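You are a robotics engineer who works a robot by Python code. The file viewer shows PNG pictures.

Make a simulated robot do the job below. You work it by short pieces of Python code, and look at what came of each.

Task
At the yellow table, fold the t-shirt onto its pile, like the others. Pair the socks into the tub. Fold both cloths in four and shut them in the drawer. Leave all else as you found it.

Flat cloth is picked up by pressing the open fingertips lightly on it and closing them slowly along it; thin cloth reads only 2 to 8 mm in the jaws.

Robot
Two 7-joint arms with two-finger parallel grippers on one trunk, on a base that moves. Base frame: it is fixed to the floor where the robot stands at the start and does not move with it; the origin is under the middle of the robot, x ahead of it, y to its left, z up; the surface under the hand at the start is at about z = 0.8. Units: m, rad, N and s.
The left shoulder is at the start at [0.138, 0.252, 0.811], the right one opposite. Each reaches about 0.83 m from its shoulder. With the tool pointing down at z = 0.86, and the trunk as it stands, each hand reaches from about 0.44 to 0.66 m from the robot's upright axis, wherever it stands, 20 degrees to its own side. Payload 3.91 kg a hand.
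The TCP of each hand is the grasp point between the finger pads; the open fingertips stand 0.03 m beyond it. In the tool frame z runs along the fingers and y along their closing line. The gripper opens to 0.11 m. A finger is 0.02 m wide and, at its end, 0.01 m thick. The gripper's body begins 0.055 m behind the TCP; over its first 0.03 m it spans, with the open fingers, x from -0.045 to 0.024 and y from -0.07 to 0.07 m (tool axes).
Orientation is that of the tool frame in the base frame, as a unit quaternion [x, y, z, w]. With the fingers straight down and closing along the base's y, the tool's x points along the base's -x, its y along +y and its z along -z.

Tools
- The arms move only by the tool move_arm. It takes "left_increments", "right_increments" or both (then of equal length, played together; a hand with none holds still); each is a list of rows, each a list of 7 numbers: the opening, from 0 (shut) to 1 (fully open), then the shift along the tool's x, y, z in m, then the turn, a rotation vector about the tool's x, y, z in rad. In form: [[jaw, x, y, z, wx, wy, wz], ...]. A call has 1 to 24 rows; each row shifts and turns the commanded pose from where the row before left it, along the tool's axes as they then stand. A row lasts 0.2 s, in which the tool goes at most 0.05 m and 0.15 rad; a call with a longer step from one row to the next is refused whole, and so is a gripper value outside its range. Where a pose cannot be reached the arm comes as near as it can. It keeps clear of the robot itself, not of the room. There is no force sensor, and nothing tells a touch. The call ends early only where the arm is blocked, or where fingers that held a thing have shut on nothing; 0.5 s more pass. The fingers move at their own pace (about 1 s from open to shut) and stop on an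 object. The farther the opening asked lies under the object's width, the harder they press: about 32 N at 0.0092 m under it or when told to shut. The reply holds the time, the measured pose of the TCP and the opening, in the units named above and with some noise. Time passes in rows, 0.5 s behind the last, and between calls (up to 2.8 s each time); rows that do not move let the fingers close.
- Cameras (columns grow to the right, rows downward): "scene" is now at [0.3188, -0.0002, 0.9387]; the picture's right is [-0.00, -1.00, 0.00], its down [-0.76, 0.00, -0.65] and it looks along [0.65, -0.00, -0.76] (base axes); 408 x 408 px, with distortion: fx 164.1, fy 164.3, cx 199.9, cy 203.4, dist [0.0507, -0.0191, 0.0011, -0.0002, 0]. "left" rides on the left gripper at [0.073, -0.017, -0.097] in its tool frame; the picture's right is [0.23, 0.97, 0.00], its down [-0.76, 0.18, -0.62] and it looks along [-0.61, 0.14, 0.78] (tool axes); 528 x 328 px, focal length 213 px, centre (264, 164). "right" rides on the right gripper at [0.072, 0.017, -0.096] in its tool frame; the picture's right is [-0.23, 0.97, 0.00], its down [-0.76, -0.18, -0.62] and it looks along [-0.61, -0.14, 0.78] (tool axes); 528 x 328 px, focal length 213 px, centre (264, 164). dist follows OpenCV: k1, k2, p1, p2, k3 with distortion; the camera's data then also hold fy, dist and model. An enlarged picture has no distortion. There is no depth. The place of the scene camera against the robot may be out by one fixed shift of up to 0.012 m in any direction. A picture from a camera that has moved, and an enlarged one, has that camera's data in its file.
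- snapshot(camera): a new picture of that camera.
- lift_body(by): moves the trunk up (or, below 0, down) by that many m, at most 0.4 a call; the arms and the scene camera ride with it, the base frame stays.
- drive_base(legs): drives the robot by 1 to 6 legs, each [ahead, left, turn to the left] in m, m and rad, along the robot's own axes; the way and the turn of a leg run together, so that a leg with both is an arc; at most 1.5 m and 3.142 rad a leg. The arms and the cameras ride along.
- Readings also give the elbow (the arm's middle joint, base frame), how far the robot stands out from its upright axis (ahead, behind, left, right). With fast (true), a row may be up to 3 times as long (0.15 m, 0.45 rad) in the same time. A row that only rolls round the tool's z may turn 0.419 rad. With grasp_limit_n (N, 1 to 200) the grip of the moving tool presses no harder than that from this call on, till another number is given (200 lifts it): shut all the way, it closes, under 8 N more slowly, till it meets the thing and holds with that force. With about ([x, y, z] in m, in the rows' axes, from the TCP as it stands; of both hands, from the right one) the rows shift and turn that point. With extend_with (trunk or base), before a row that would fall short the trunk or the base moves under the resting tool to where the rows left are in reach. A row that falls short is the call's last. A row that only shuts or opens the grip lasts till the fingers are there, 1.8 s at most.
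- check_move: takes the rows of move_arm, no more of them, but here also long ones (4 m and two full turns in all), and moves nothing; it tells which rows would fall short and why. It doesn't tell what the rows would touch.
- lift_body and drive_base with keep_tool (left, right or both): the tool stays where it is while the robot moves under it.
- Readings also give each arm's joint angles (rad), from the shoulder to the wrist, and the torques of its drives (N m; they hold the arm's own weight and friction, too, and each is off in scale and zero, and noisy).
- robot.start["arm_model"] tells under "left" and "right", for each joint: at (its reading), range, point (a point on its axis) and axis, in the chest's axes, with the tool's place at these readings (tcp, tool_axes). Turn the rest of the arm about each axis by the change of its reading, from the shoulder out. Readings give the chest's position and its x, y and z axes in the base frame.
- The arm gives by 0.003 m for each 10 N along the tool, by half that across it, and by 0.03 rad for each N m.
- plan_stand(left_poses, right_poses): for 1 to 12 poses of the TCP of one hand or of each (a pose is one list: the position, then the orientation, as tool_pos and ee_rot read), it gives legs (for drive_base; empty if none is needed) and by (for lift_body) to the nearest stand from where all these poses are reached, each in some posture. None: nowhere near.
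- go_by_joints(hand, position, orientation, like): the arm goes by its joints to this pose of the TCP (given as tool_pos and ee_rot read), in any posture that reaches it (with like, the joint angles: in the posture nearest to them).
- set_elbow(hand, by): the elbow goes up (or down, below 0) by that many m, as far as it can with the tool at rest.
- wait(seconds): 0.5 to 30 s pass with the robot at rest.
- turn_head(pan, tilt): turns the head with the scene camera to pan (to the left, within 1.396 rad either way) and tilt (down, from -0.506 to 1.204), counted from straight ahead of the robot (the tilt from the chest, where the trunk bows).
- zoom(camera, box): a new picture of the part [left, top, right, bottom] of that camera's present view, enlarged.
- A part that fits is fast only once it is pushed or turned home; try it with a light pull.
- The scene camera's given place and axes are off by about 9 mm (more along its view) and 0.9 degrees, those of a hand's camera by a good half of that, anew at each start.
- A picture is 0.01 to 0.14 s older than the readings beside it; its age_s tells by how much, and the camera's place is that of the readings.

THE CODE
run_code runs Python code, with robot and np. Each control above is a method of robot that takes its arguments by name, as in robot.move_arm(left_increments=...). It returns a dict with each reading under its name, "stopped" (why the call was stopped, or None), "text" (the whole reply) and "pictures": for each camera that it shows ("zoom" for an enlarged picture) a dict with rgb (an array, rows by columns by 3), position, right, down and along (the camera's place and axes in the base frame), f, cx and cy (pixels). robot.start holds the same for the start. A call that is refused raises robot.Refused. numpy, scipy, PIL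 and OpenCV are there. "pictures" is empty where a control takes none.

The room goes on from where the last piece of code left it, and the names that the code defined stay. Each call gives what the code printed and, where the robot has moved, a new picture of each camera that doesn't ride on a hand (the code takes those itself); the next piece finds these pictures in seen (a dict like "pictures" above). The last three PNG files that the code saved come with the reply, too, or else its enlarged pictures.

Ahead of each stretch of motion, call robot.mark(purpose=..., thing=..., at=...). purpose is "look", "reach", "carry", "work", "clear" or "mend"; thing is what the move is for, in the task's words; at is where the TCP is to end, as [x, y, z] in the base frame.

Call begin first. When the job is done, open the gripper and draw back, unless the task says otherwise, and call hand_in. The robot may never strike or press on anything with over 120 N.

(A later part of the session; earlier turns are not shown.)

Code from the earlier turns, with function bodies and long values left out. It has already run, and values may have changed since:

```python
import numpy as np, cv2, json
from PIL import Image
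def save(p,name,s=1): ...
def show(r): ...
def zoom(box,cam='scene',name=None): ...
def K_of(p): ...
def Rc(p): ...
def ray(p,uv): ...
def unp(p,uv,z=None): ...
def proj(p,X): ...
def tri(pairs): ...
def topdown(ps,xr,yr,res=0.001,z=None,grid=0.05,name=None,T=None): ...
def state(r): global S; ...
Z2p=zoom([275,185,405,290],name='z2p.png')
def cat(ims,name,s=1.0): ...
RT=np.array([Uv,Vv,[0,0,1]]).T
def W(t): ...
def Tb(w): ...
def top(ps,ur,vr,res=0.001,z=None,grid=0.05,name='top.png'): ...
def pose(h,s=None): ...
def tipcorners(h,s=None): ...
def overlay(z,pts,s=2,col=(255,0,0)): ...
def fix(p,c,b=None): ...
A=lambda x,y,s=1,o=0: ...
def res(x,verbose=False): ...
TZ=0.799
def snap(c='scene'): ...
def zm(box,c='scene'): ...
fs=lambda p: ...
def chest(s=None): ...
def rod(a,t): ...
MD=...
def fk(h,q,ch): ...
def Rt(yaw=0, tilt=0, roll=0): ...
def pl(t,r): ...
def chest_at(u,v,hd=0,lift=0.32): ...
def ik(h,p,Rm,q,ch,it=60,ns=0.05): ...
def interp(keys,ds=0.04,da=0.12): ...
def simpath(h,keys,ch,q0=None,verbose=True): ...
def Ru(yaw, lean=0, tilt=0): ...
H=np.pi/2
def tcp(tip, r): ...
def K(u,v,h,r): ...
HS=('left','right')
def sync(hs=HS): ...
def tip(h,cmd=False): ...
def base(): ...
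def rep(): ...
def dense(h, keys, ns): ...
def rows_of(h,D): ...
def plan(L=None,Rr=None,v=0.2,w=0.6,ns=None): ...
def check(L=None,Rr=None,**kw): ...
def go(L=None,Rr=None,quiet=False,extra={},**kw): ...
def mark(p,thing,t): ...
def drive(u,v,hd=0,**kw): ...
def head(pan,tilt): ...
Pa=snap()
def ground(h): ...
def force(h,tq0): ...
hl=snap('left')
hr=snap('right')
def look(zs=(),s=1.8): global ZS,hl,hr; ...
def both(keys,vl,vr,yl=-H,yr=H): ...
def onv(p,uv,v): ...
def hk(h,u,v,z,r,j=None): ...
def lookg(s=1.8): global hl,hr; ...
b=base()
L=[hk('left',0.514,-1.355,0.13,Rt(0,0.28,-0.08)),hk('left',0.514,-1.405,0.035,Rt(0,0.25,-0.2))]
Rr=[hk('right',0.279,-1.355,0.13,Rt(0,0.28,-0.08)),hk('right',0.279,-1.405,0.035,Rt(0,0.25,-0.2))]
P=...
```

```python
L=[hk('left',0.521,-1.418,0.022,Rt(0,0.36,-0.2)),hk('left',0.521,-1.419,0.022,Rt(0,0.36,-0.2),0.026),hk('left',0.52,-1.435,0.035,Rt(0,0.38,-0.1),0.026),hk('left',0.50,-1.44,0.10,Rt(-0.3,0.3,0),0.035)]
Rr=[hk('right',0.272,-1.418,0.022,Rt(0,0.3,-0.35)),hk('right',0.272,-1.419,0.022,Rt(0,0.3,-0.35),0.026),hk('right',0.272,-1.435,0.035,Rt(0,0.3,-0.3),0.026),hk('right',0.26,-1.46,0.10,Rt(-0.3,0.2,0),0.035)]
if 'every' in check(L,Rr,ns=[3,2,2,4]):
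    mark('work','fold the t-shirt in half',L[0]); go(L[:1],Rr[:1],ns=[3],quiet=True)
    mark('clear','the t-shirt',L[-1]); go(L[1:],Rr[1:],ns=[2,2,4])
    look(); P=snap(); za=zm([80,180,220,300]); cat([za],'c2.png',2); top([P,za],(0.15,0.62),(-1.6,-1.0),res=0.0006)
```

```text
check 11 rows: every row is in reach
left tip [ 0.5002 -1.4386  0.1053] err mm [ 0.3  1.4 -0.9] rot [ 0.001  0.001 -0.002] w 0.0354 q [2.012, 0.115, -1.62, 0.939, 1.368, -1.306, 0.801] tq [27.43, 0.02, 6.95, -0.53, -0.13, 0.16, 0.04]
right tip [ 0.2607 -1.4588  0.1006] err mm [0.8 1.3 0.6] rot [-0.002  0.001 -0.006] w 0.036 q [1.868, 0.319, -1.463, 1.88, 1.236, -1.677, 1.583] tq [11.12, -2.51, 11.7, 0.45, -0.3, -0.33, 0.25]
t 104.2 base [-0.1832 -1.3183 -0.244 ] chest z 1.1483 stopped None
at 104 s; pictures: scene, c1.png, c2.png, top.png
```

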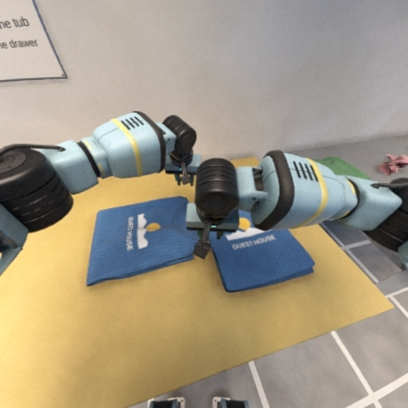

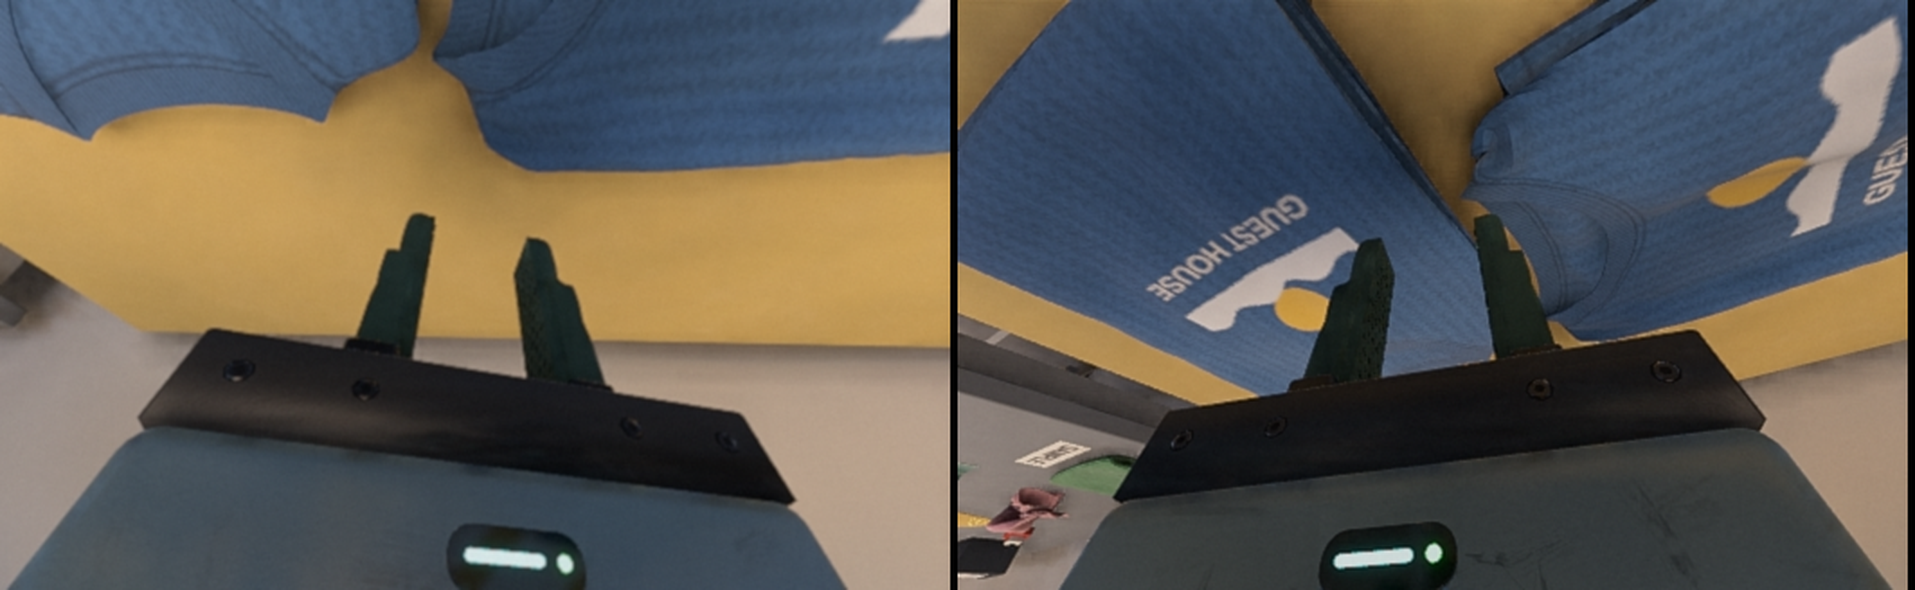

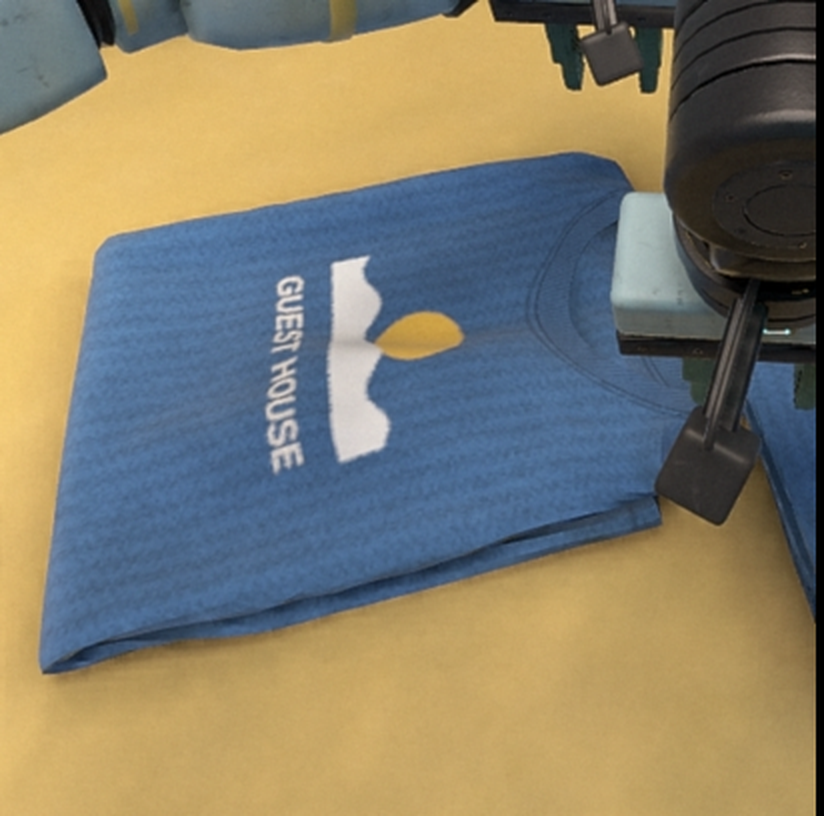

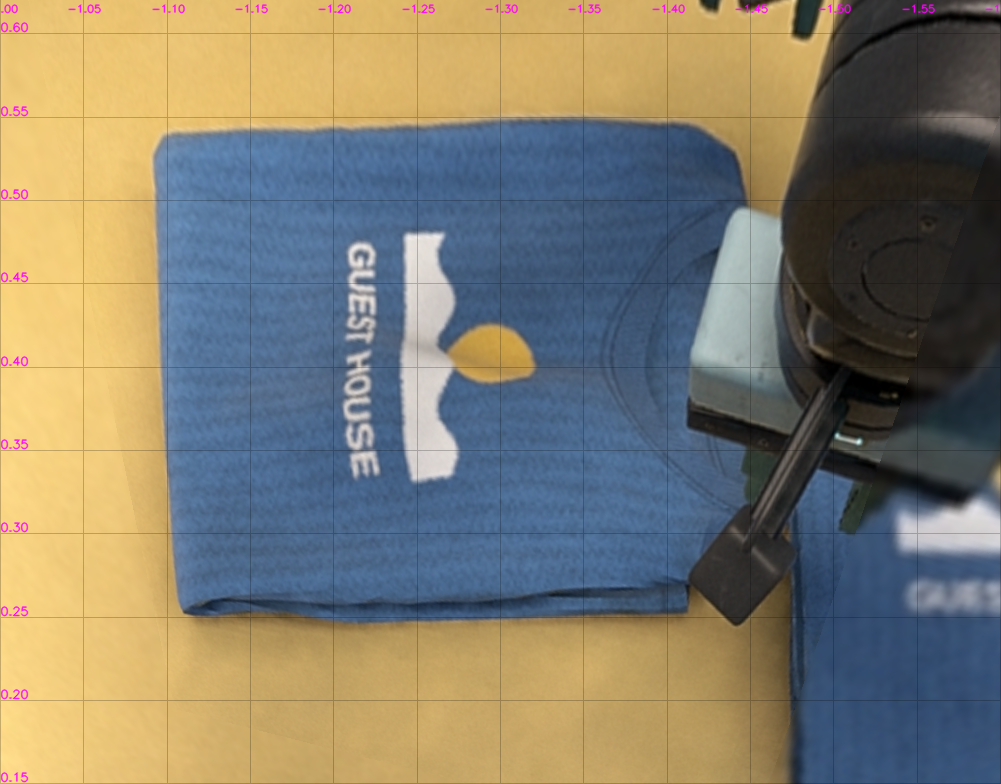

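```python
a=top([hr],(0.2,0.6),(-1.52,-1.3),res=0.0005,z=TZ+0.012,name='t1.png'); b_=top([hl],(0.2,0.6),(-1.52,-1.3),res=0.0005,z=TZ+0.012,name='t2.png')
top([Pa,fs(Z2p)],(0.1,0.55),(-1.82,-1.42),res=0.0005625,z=TZ+0.03,name='t3.png')
cat([np.array(Image.open(f)) for f in ('t1.png','t2.png','t3.png')],'c1.png')
def Rs(yaw,out,tilt=0): return Rt(yaw,tilt,out)
print('left z',Rs(-H,0.3).apply([0,0,1])@RT,'right z',Rs(-H,-0.3).apply([0,0,1])@RT)
for hd,bv in ((-0.6,-1.1),(-0.6,-1.2),(-0.45,-1.25)):
    ch=chest_at(-0.18,bv,hd); print(hd,bv)
    simpath('left',[K(0.5,-1.395,0,Rs(-H,0.3)),K(0.5,-1.25,0.2,Rs(-H,0.3))],ch)
    simpath('right',[K(0.29,-1.395,0,Rs(-H,-0.3)),K(0.29,-1.25,0.2,Rs(-H,-0.3))],ch)
```

```text
left z [-0.2955 -0.     -0.9553] right z [ 0.2955  0.     -0.9553]
-0.6 -1.1
l [ 0.51 -1.4   0.83] err 0.080 0.06 (max 0.080 0.06) q [ 1.85 -0.09 -1.41  0.03  1.57 -1.56 -0.85] elb [ 0.25 -1.16  1.08]
l [ 0.51 -1.25  1.03] err 0.000 0.00 (max 0.065 0.05) q [ 2.14  0.09 -1.37  0.03  1.53 -1.94 -0.98] elb [ 0.29 -1.12  1.18]
r [ 0.28 -1.4   0.83] err 0.000 0.00 (max 0.000 0.00) q [ 1.66  0.22 -1.45  1.48  1.02 -1.33  2.23] elb [-0.04 -1.56  1.02]
r [ 0.28 -1.25  1.03] err 0.000 0.00 (max 0.000 0.00) q [ 2.   -0.09 -1.32  1.51  1.27 -1.65  2.52] elb [ 0.04 -1.48  1.13]
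-0.6 -1.2
l [ 0.51 -1.4   0.83] err 0.028 0.02 (max 0.028 0.02) q [ 1.84  0.03 -1.42  0.03  1.58 -1.61 -0.98] elb [ 0.27 -1.23  1.08]
l [ 0.51 -1.25  1.03] err 0.000 0.00 (max 0.014 0.01) q [ 2.1   0.67 -1.43  0.95  1.75 -1.92 -0.63] elb [ 0.35 -1.04  1.16]
r [ 0.28 -1.4   0.83] err 0.000 0.00 (max 0.000 0.00) q [ 1.64  0.03 -1.49  1.48  0.95 -1.4   2.41] elb [-0.   -1.6   1.01]
r [ 0.28 -1.25  1.03] err 0.000 0.00 (max 0.000 0.00) q [ 2.01 -0.34 -1.32  1.36  1.22 -1.67  2.61] elb [ 0.06 -1.5   1.14]
-0.45 -1.25
l [ 0.51 -1.4   0.83] err 0.036 0.03 (max 0.036 0.03) q [ 1.84 -0.03 -1.44  0.12  1.57 -1.61 -0.98] elb [ 0.26 -1.23  1.08]
l [ 0.51 -1.25  1.03] err 0.000 0.00 (max 0.023 0.02) q [ 2.1   0.49 -1.44  0.78  1.71 -1.95 -0.77] elb [ 0.32 -1.07  1.16]
r [ 0.28 -1.4   0.83] err 0.000 0.00 (max 0.000 0.00) q [ 1.61  0.11 -1.47  1.61  0.89 -1.48  2.6 ] elb [ 0.04 -1.64  1.  ]
r [ 0.28 -1.25  1.03] err 0.000 0.00 (max 0.000 0.00) q [ 1.97 -0.32 -1.29  1.4   1.17 -1.75  2.75] elb [ 0.1  -1.52  1.13]
at 104 s; pictures: t2.png, t3.png, c1.png
```

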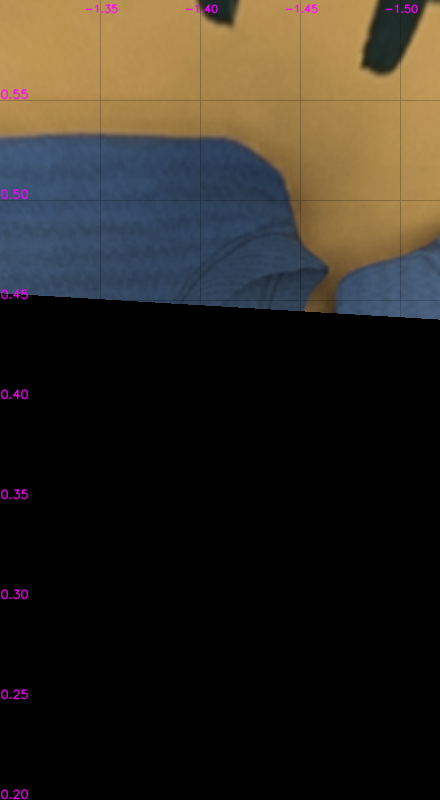

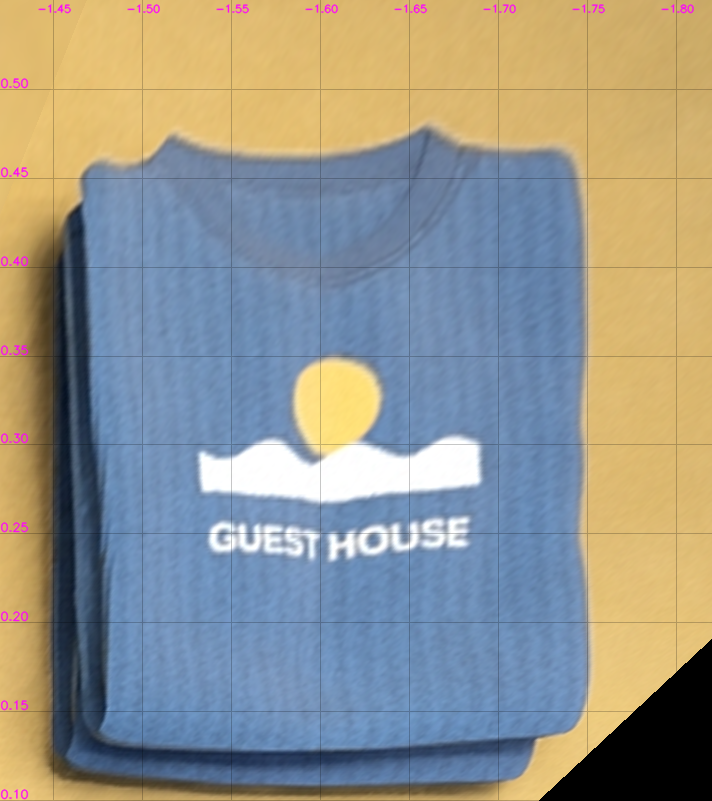

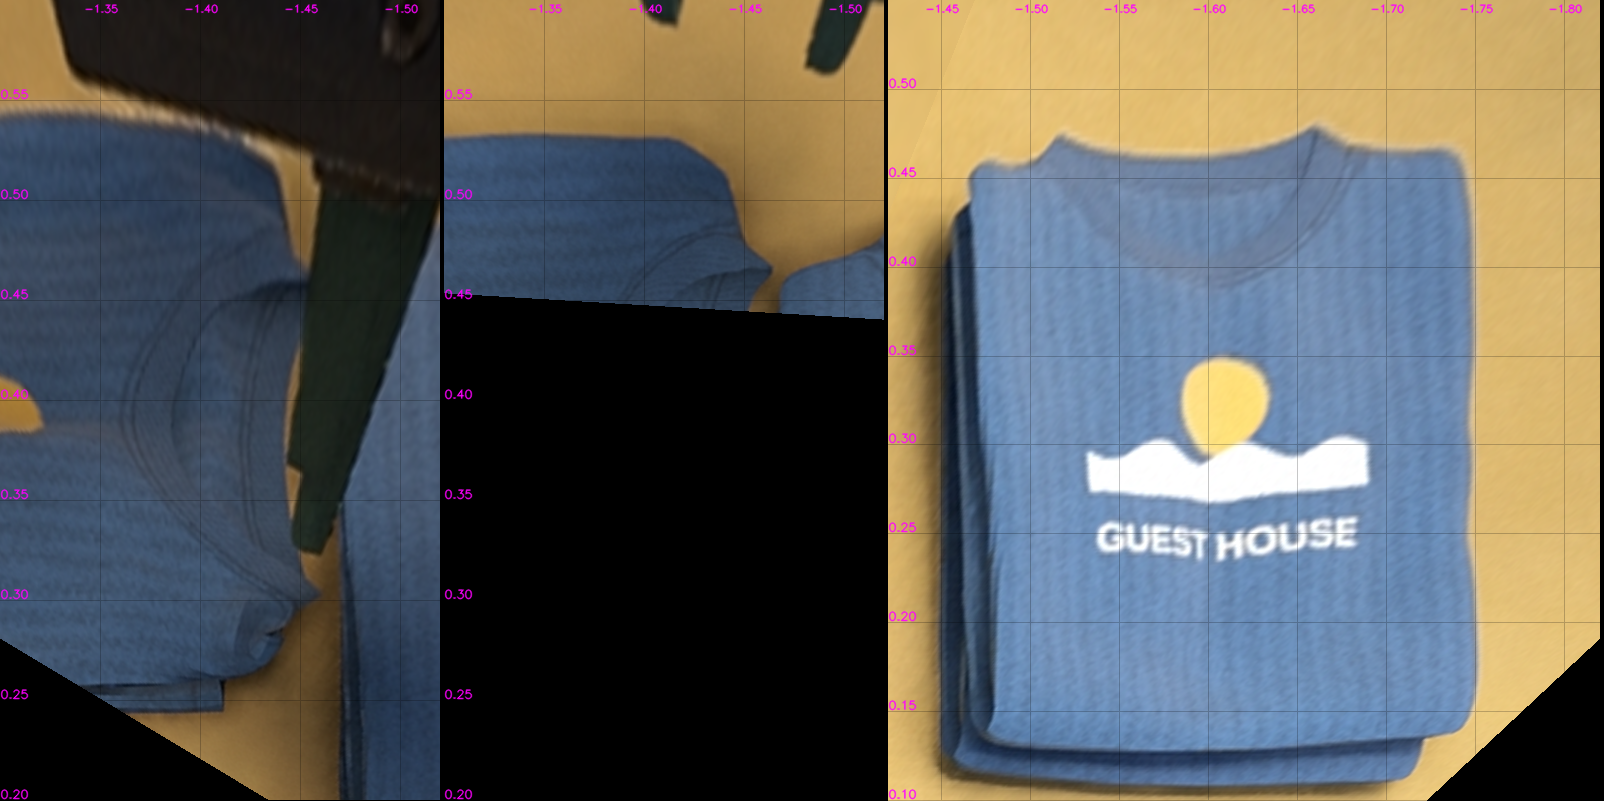

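```python
def feas(h,keys,ch,q0=None):
    q=np.array(S[h+'_joint angles'] if q0 is None else q0); worst=0; mm=9
    lo,hi=MD[h]['rng'].T
    for p,r in keys:
        q,ep,ea,P_=ik(h,W(p),r.as_matrix(),q,ch,it=50); worst=max(worst,ep+0.1*ea); mm=min(mm,(q-lo).min(),(hi-q).min(),q[3]-0.3)
        if q[3]<0.3: q[3]=0.6
    return worst,mm
print(Rt(-H,0.2,0).apply([0,0,1])@RT)
for bu in (-0.18,-0.16):
  for hd in (-0.3,-0.45,-0.6):
    for bv in (-1.2,-1.26,-1.32,-1.38):
        ch=chest_at(bu,bv,hd)
        a=feas('left',[K(0.505,-1.395,0,Rt(-H,0.2,0.25))],ch); b_=feas('right',[K(0.285,-1.395,0,Rt(-H,0.2,-0.25))],ch)
        print(bu,hd,bv,np.round(a,3),np.round(b_,3))
```

```text
[ 0.     -0.1987 -0.9801]
-0.18 -0.3 -1.2 [0.078 0.035] [0.    0.304]
-0.18 -0.3 -1.26 [ 0.05  -0.265] [0.    0.261]
-0.18 -0.3 -1.32 [0.025 0.035] [0.    0.239]
-0.18 -0.3 -1.38 [ 0.004 -0.112] [0.    0.208]
-0.18 -0.45 -1.2 [ 0.041 -0.265] [0.    0.355]
-0.18 -0.45 -1.26 [0.013 0.035] [0.    0.321]
-0.18 -0.45 -1.32 [0.    0.278] [0.    0.205]
-0.18 -0.45 -1.38 [0.    0.518] [0.    0.033]
-0.18 -0.6 -1.2 [ 0.003 -0.113] [0.    0.327]
-0.18 -0.6 -1.26 [0.    0.437] [0.    0.184]
-0.18 -0.6 -1.32 [0.    0.584] [0.    0.028]
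-0.18 -0.6 -1.38 [0.    0.597] [0.064 0.   ]
-0.16 -0.3 -1.2 [0.063 0.093] [0.    0.274]
-0.16 -0.3 -1.26 [ 0.032 -0.221] [0.    0.227]
-0.16 -0.3 -1.32 [ 0.007 -0.03 ] [0.  0.2]
-0.16 -0.3 -1.38 [0.    0.308] [0.    0.197]
-0.16 -0.45 -1.2 [ 0.024 -0.2  ] [0.    0.324]
-0.16 -0.45 -1.26 [0.    0.142] [0.    0.285]
-0.16 -0.45 -1.32 [0.    0.504] [0.    0.235]
-0.16 -0.45 -1.38 [0.    0.565] [0.    0.064]
-0.16 -0.6 -1.2 [0.    0.289] [0.    0.369]
-0.16 -0.6 -1.26 [0.    0.596] [0.    0.224]
-0.16 -0.6 -1.32 [0.    0.613] [0.    0.068]
-0.16 -0.6 -1.38 [0.    0.626] [0.046 0.   ]
at 104 s; pictures: none, as the robot has not moved
```

```python
mark('reach','the folded t-shirt: its side edges',(0.515,-1.393,0.03))
drive(-0.178,-1.32,-0.48)
L=[hk('left',0.51,-1.44,0.09,Rt(-1.15,0.22,0.08),0.048),hk('left',0.515,-1.393,0.035,Rt(-H,0.2,0.16),0.048)]
Rr=[hk('right',0.25,-1.45,0.09,Rt(-1.15,0.2,-0.08),0.05),hk('right',0.263,-1.393,0.035,Rt(-H,0.2,-0.16),0.05)]
if 'every' in check(L,Rr):
    go(L,Rr)
lookg(); P=snap(); save(P,'scene.png',2)
a=top([hr],(0.2,0.6),(-1.52,-1.3),res=0.0005,z=TZ+0.008,name='t1.png'); b_=top([hl],(0.2,0.6),(-1.52,-1.3),res=0.0005,z=TZ+0.012,name='t2.png')
cat([np.array(Image.open(f)) for f in ('t1.png','t2.png')],'c2.png'); lookg(); save(P,'scene.png',2)
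```

```text
base [-0.1765 -1.3217 -0.487 ] None
check 10 rows: every row is in reach
left tip [ 0.514  -1.3941  0.0413] err mm [-0.9 -1.   0.1] rot [-0.004  0.003 -0.005] w 0.0462 q [1.85, 0.524, -1.47, 0.881, 1.7, -1.44, -0.782] tq [26.16, 1.18, 6.68, -0.62, 0.23, -0.12, 0.01]
right tip [ 0.2625 -1.3937  0.0344] err mm [-0.5 -0.8 -0.6] rot [0.    0.    0.004] w 0.0504 q [1.696, -0.237, -1.524, 1.41, 0.993, -1.751, 2.667] tq [9.91, -8.13, 10.89, 1.96, -0.43, -0.38, 0.31]
t 108.3 base [-0.1765 -1.3217 -0.487 ] chest z 1.1477 stopped None
at 108 s; pictures: scene, c2.png, c1.png, scene.png
```

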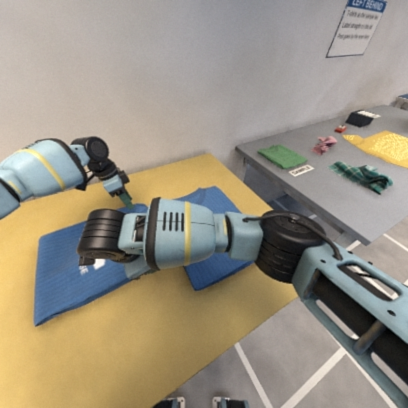

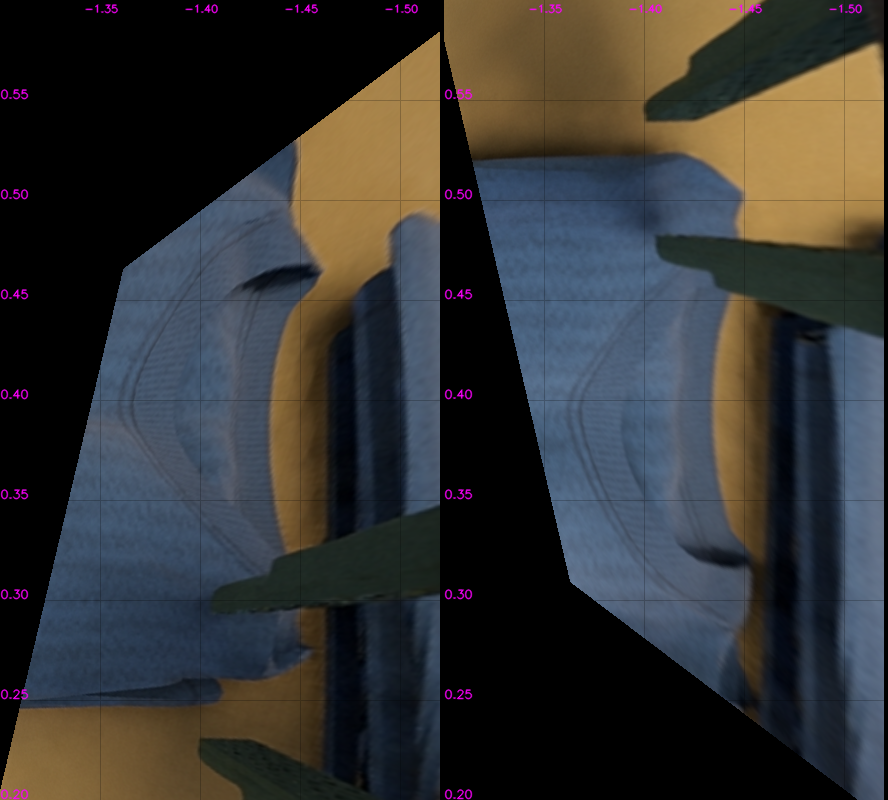

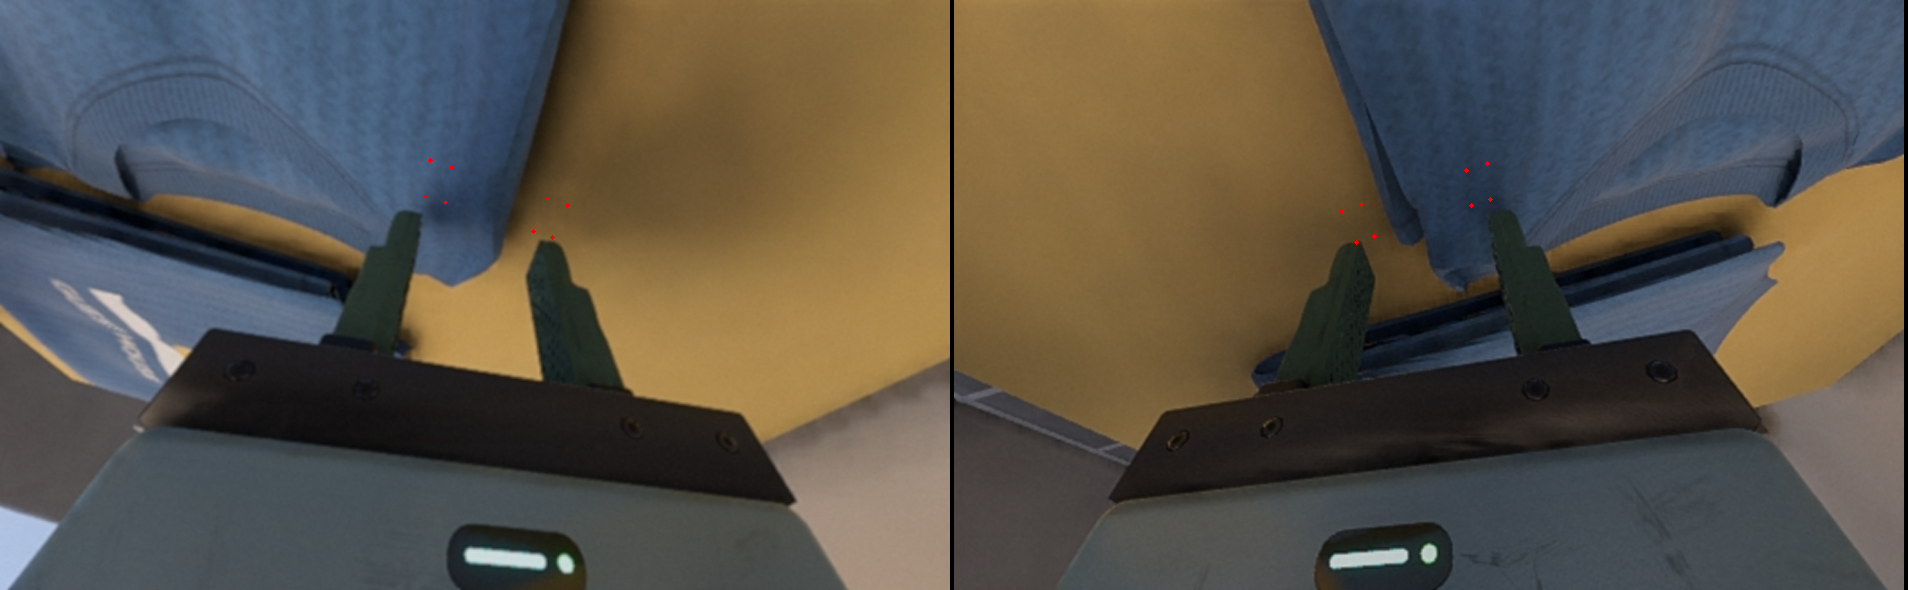

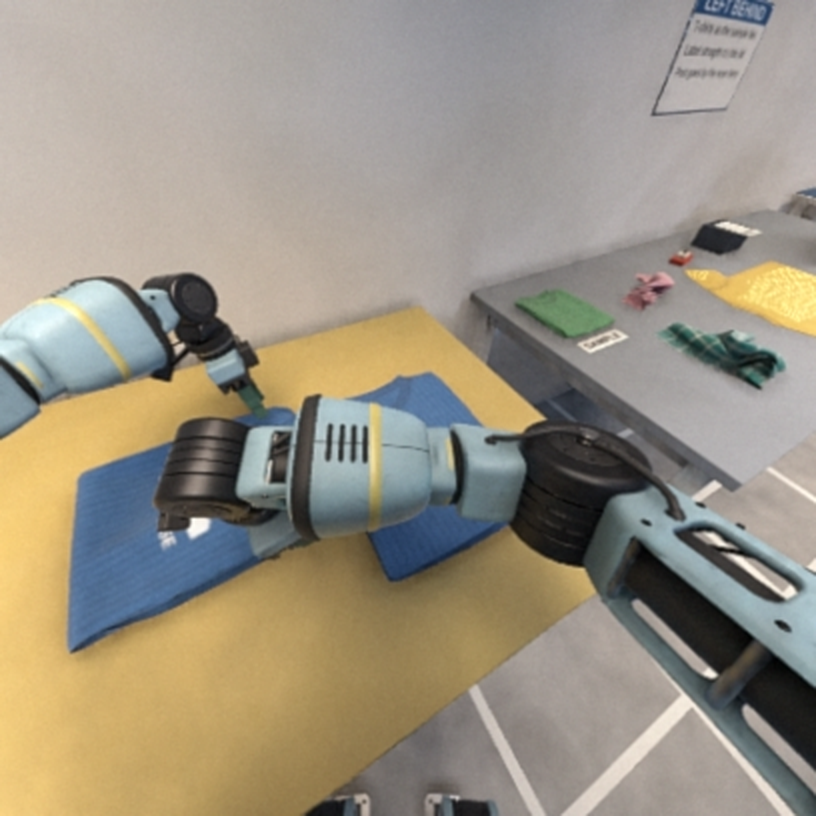

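```python
mark('reach','the folded t-shirt: its side edges',(0.508,-1.39,0.005))
go([hk('left',0.508,-1.39,0.003,Rt(-H,0.2,0.16))],[hk('right',0.265,-1.389,0.003,Rt(-H,0.2,-0.16))],ns=[3])
ez={h:tip(h)[2]-tip(h,True)[2] for h in HS}; print(ez)
look()
if min(ez.values())>0.0012:
    mark('work','grip the folded t-shirt',(0.492,-1.39,0.005))
    go([hk('left',0.496,-1.39,0.002,Rt(-H,0.2,0.27),0.022),hk('left',0.492,-1.39,0.002,Rt(-H,0.2,0.27),0),hk('left',0.492,-1.39,0.002,Rt(-H,0.2,0.27),0)],
       [hk('right',0.279,-1.389,0.002,Rt(-H,0.2,-0.27),0.022),hk('right',0.283,-1.389,0.002,Rt(-H,0.2,-0.27),0),hk('right',0.283,-1.389,0.002,Rt(-H,0.2,-0.27),0)],ns=[6,1,1])
    Image.open('c1.png').save('c0.png')
    look(); cat([zm([200,60,340,200],'left'),zm([200,60,340,200],'right')],'c2.png',1.8)
```

```text
left tip [ 0.5081 -1.3903  0.0116] err mm [ 0.1 -0.2  2.4] rot [-0.005 -0.001 -0.003] w 0.0462 q [1.812, 0.534, -1.508, 0.901, 1.712, -1.372, -0.784] tq [21.9, 0.73, 5.36, 0.23, 0.17, -0.16, 0.13]
right tip [ 0.2643 -1.3898  0.0058] err mm [-0.7 -0.8  2.8] rot [-0.002  0.003  0.004] w 0.0504 q [1.649, -0.255, -1.56, 1.351, 0.953, -1.702, 2.649] tq [7.35, -8.3, 7.11, 1.55, 0.27, -0.04, 0.27]
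t 109.3 base [-0.1765 -1.3217 -0.487 ] chest z 1.1483 stopped None
{'left': np.float64(0.0023981006249362835), 'right': np.float64(0.0027723471897306284)}
left tip [ 0.4909 -1.391   0.0126] err mm [-1.1 -0.8  4.4] rot [-0.006  0.001  0.   ] w 0.0075 q [1.796, 0.499, -1.48, 0.824, 1.772, -1.464, -0.834] tq [20.44, 1.38, 4.0, -1.01, -0.17, 0.03, -0.01]
right tip [ 0.2826 -1.3886  0.0053] err mm [-0.4  0.3  3.3] rot [ 0.003 -0.003  0.   ] w 0.0066 q [1.662, -0.241, -1.597, 1.377, 0.874, -1.621, 2.676] tq [7.31, -5.38, 6.57, 1.16, 0.09, -0.15, 0.25]
t 111.5 base [-0.1764 -1.3217 -0.487 ] chest z 1.1486 stopped None
at 112 s; pictures: scene, c0.png, c1.png, c2.png
```

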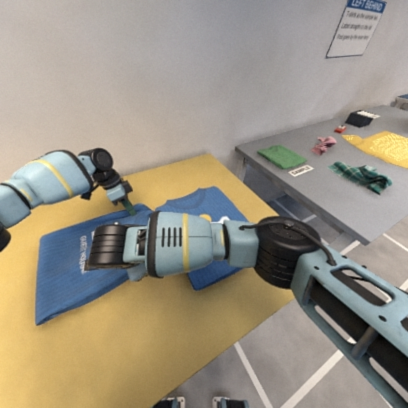

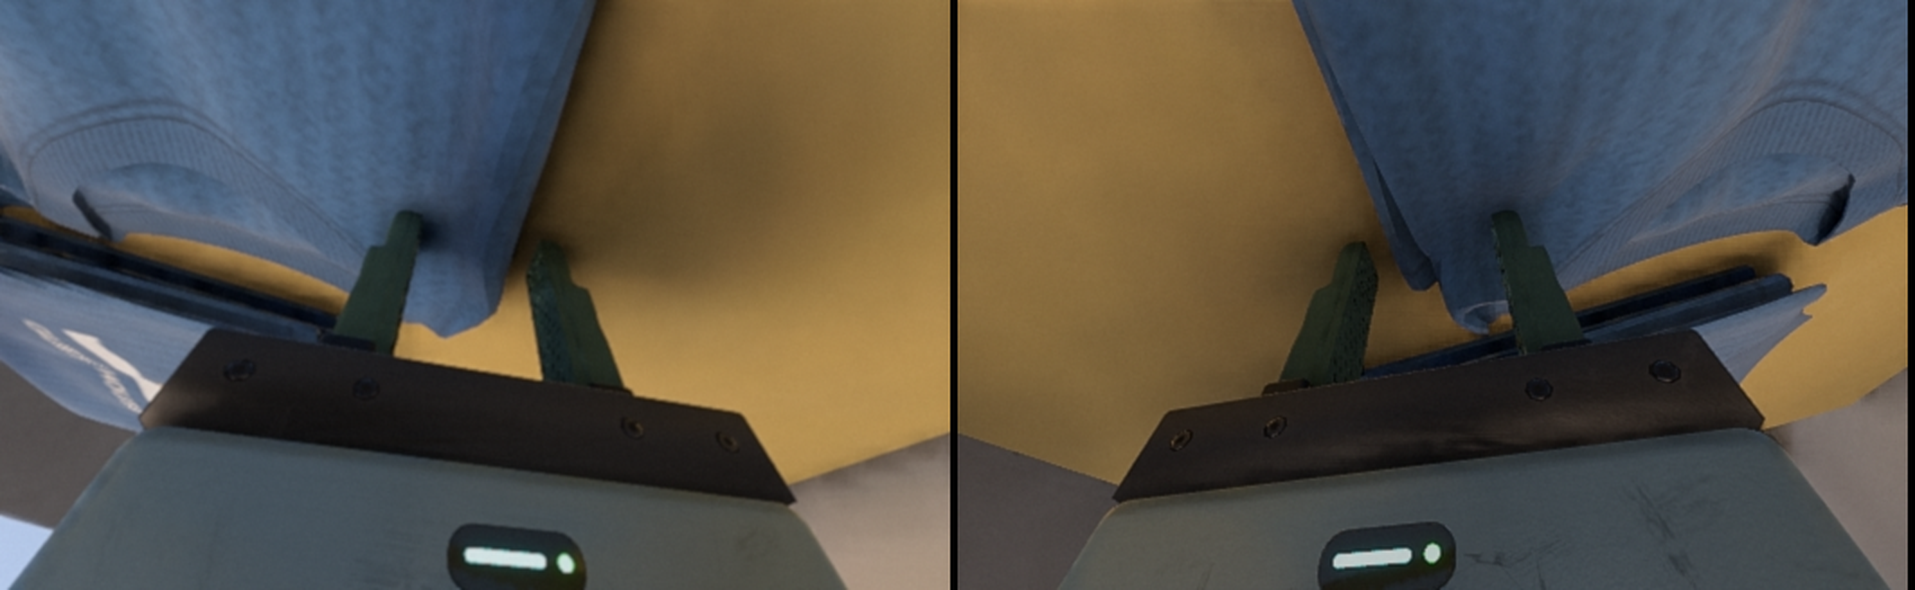

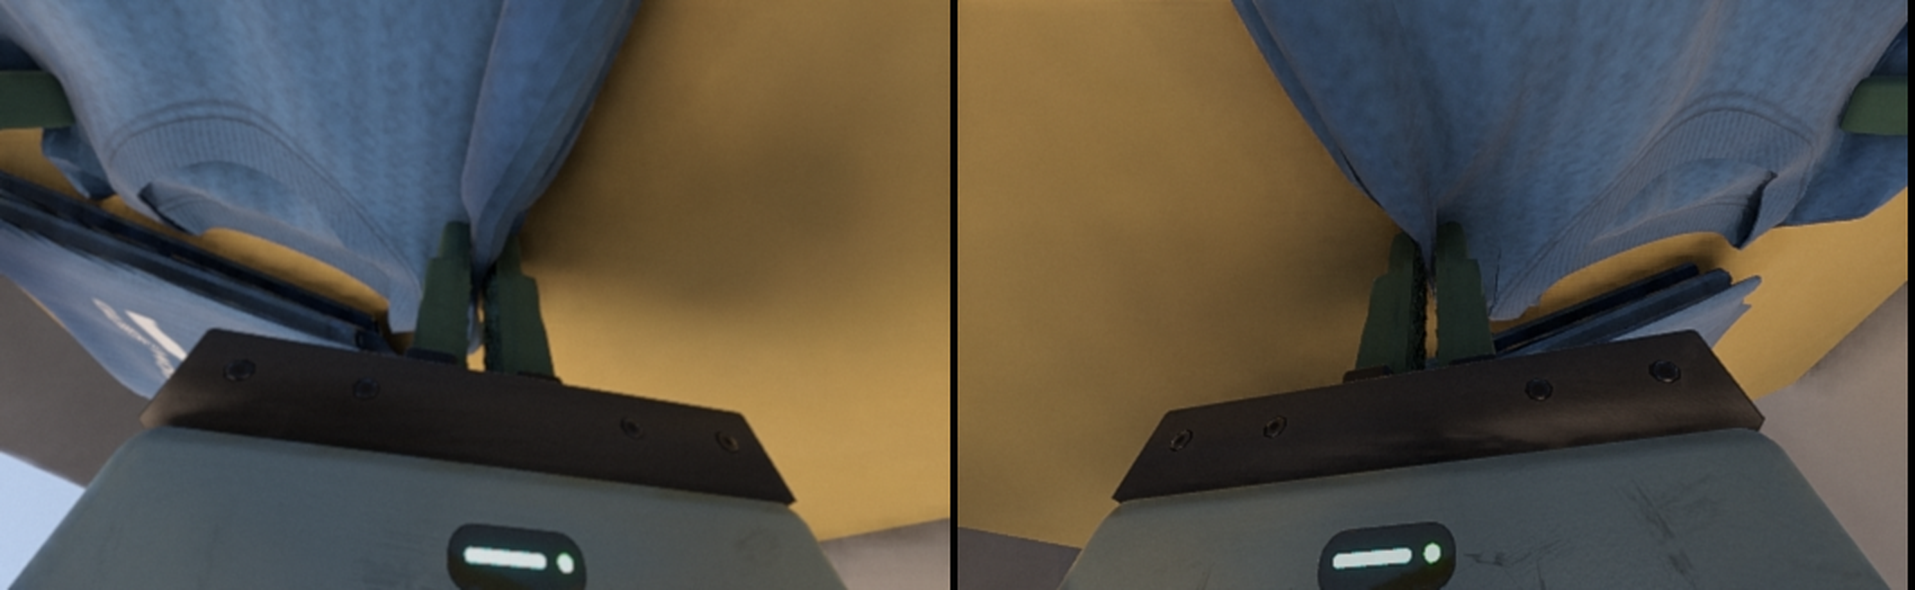

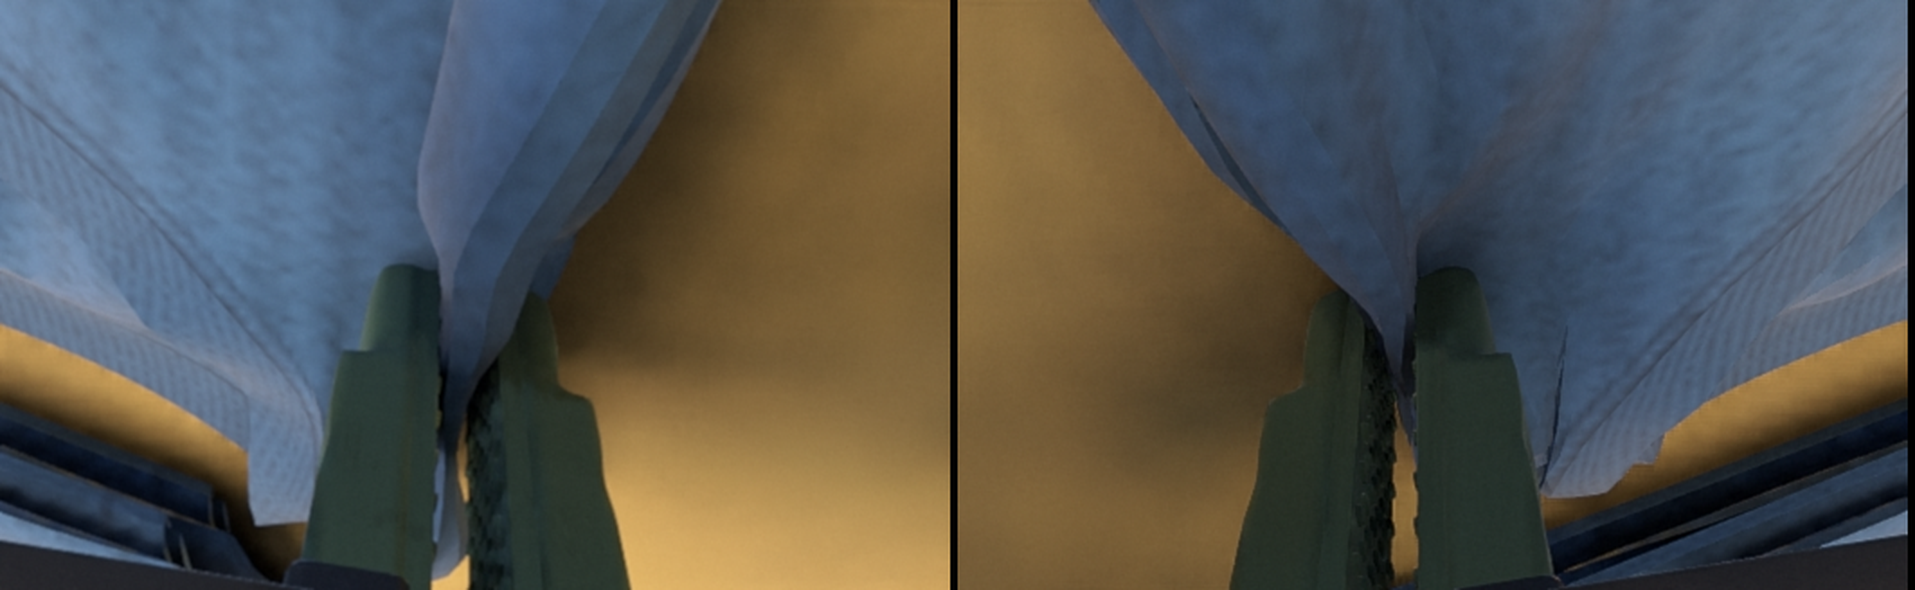

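```python
def pair(keys):
    L=[];Rr=[]
    for k in keys:
        cu,cv,h,psi,half,tilt,roll=k[:7]; j=k[7] if len(k)>7 else None
        d=np.array([np.cos(psi),np.sin(psi)])*half
        L.append(hk('left',cu+d[0],cv+d[1],h,Rt(-H+psi,tilt,roll),j)); Rr.append(hk('right',cu-d[0],cv-d[1],h,Rt(-H+psi,tilt,-roll),j))
    return L,Rr
mark('carry','the folded t-shirt onto its pile',(0.49,-1.37,0.1))
L,Rr=pair([(0.385,-1.375,0.10,0.1,0.107,0.4,0.3)])
if 'every' in check(L,Rr,v=0.1):
    go(L,Rr,v=0.1)
    look([[40,170,220,340]])
```

```text
check 6 rows: right hand would fall short: row 6 (row 6: the arm would meet the robot's body; short by 0.013 m and 0.035 rad; the last pose is in reach with the trunk moved by 0.05 m; with extend_with the robot looks for a place from which the rows are in reach)
at 112 s; pictures: scene
```

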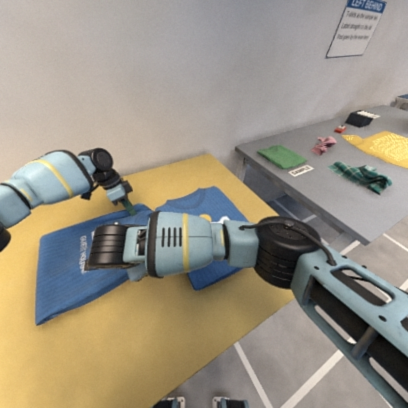

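```python
keys=[(0.388,-1.395,0.10,0.2,0.107,0.3,0.27),(0.35,-1.43,0.25,0.65,0.108,0.6,0.27),(0.27,-1.52,0.385,1.08,0.108,0.95,0.27)]
L,Rr=pair(keys)
if 'every' in check(L,Rr,v=0.13,w=0.5):
    go(L[:1],Rr[:1],v=0.1)
    look([[40,170,220,340]])
```

```text
check 19 rows: every row is in reach
left tip [ 0.4929 -1.3737  0.1063] err mm [ 0.1  0.2 -0. ] rot [-0.005  0.004 -0.001] w 0.0072 q [1.894, 0.716, -1.412, 1.134, 1.833, -1.454, -0.539] tq [24.9, 1.06, 8.65, -0.22, 0.33, 0.15, 0.1]
right tip [ 0.2827 -1.4167  0.0997] err mm [-0.3 -0.4 -0.2] rot [ 0.     0.006 -0.002] w 0.006 q [1.836, -0.175, -1.501, 1.545, 0.983, -1.765, 2.494] tq [10.53, -5.98, 11.49, 0.73, -0.55, -0.46, 0.3]
t 113.2 base [-0.1765 -1.3217 -0.487 ] chest z 1.1482 stopped None
at 114 s; pictures: scene, c1.png, c2.png
```

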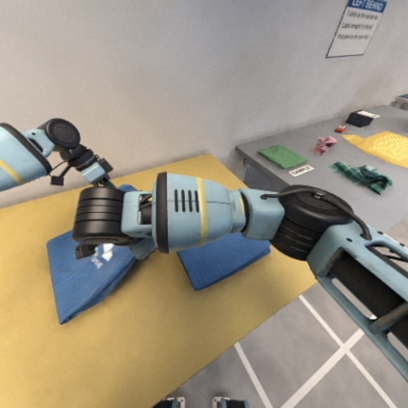

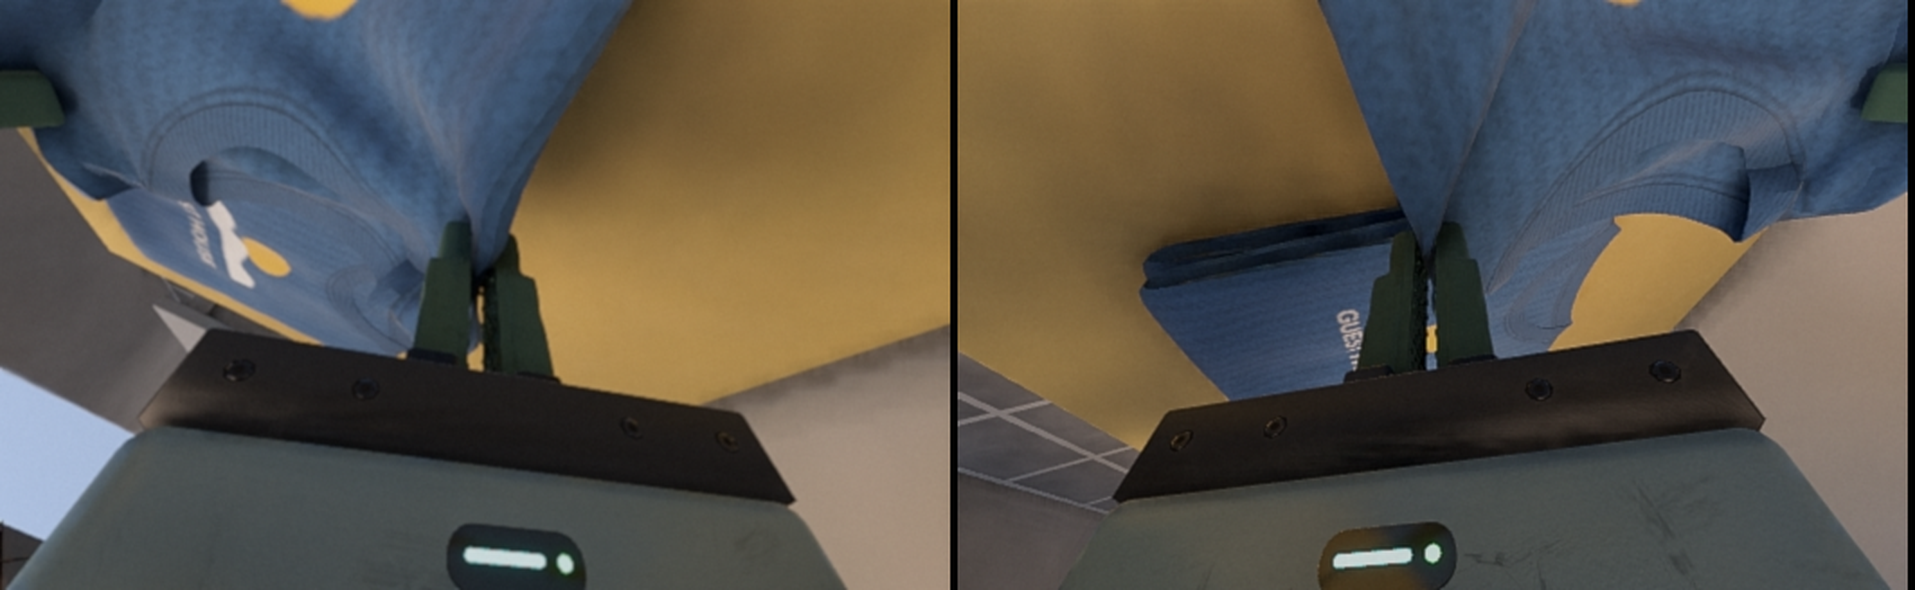

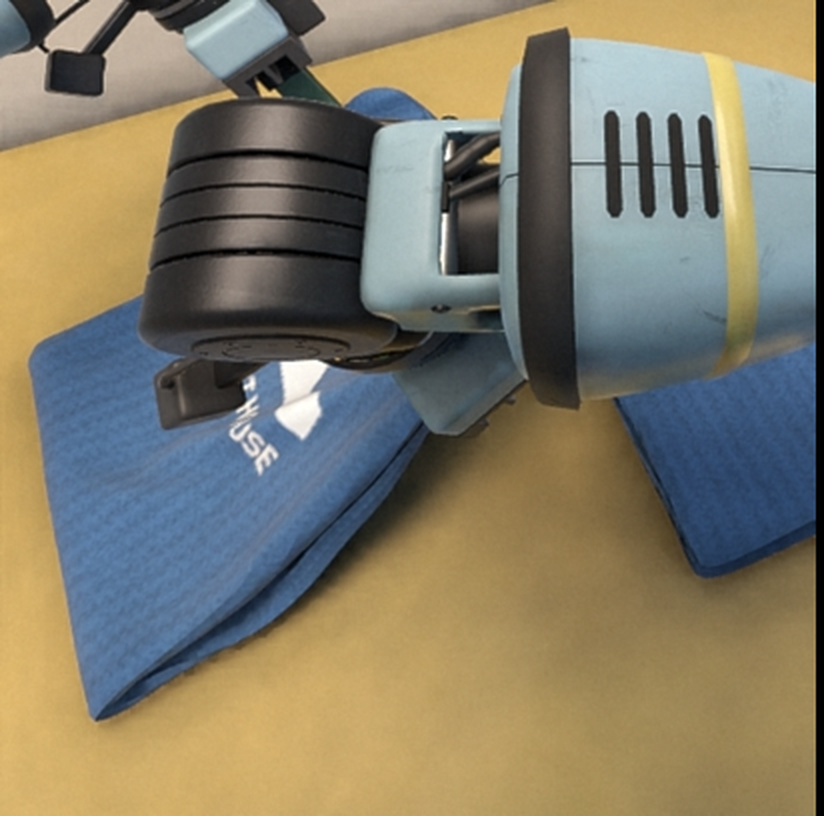

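```python
mark('carry','the folded t-shirt onto its pile',(0.16,-1.495,0.385))
keys=[(0.35,-1.41,0.26,0.65,0.113,0.6,0.27),(0.29,-1.45,0.37,0.95,0.114,0.88,0.27),(0.24,-1.53,0.39,1.08,0.114,0.95,0.27)]
L,Rr=pair(keys)
if 'every' in check(L,Rr,v=0.13,w=0.5):
    go(L,Rr,v=0.13,w=0.5)
    save(snap(),'scene.png',2)
    if min(S['left_width'],S['right_width'])>0.004:
        drive(-0.25,-1.61,0); print(tip('left'),tip('right'))
    look()
```

```text
check 17 rows: every row is in reach
left tip [ 0.2936 -1.4303  0.3967] err mm [ 0.1 -0.8  0.6] rot [ 0.001  0.006 -0.004] w 0.0072 q [2.384, 0.84, -1.236, 2.349, 1.25, -1.473, 1.408] tq [14.4, -1.21, 6.46, -5.11, -0.67, -0.07, 0.17]
right tip [ 0.1865 -1.6309  0.3892] err mm [ 0.4 -0.4 -0.7] rot [-0.002  0.005 -0.   ] w 0.006 q [2.403, 0.759, -1.279, 2.349, 1.211, -1.504, 1.492] tq [8.74, -3.88, 9.59, -6.4, -1.01, -0.47, 0.23]
t 118.6 base [-0.1765 -1.3217 -0.487 ] chest z 1.1485 stopped None
base [-0.2513 -1.6146  0.003 ] None
[ 0.216  -1.4859  0.3962] [ 0.2162 -1.713   0.3894]
at 123 s; pictures: scene, scene.png, c1.png
```

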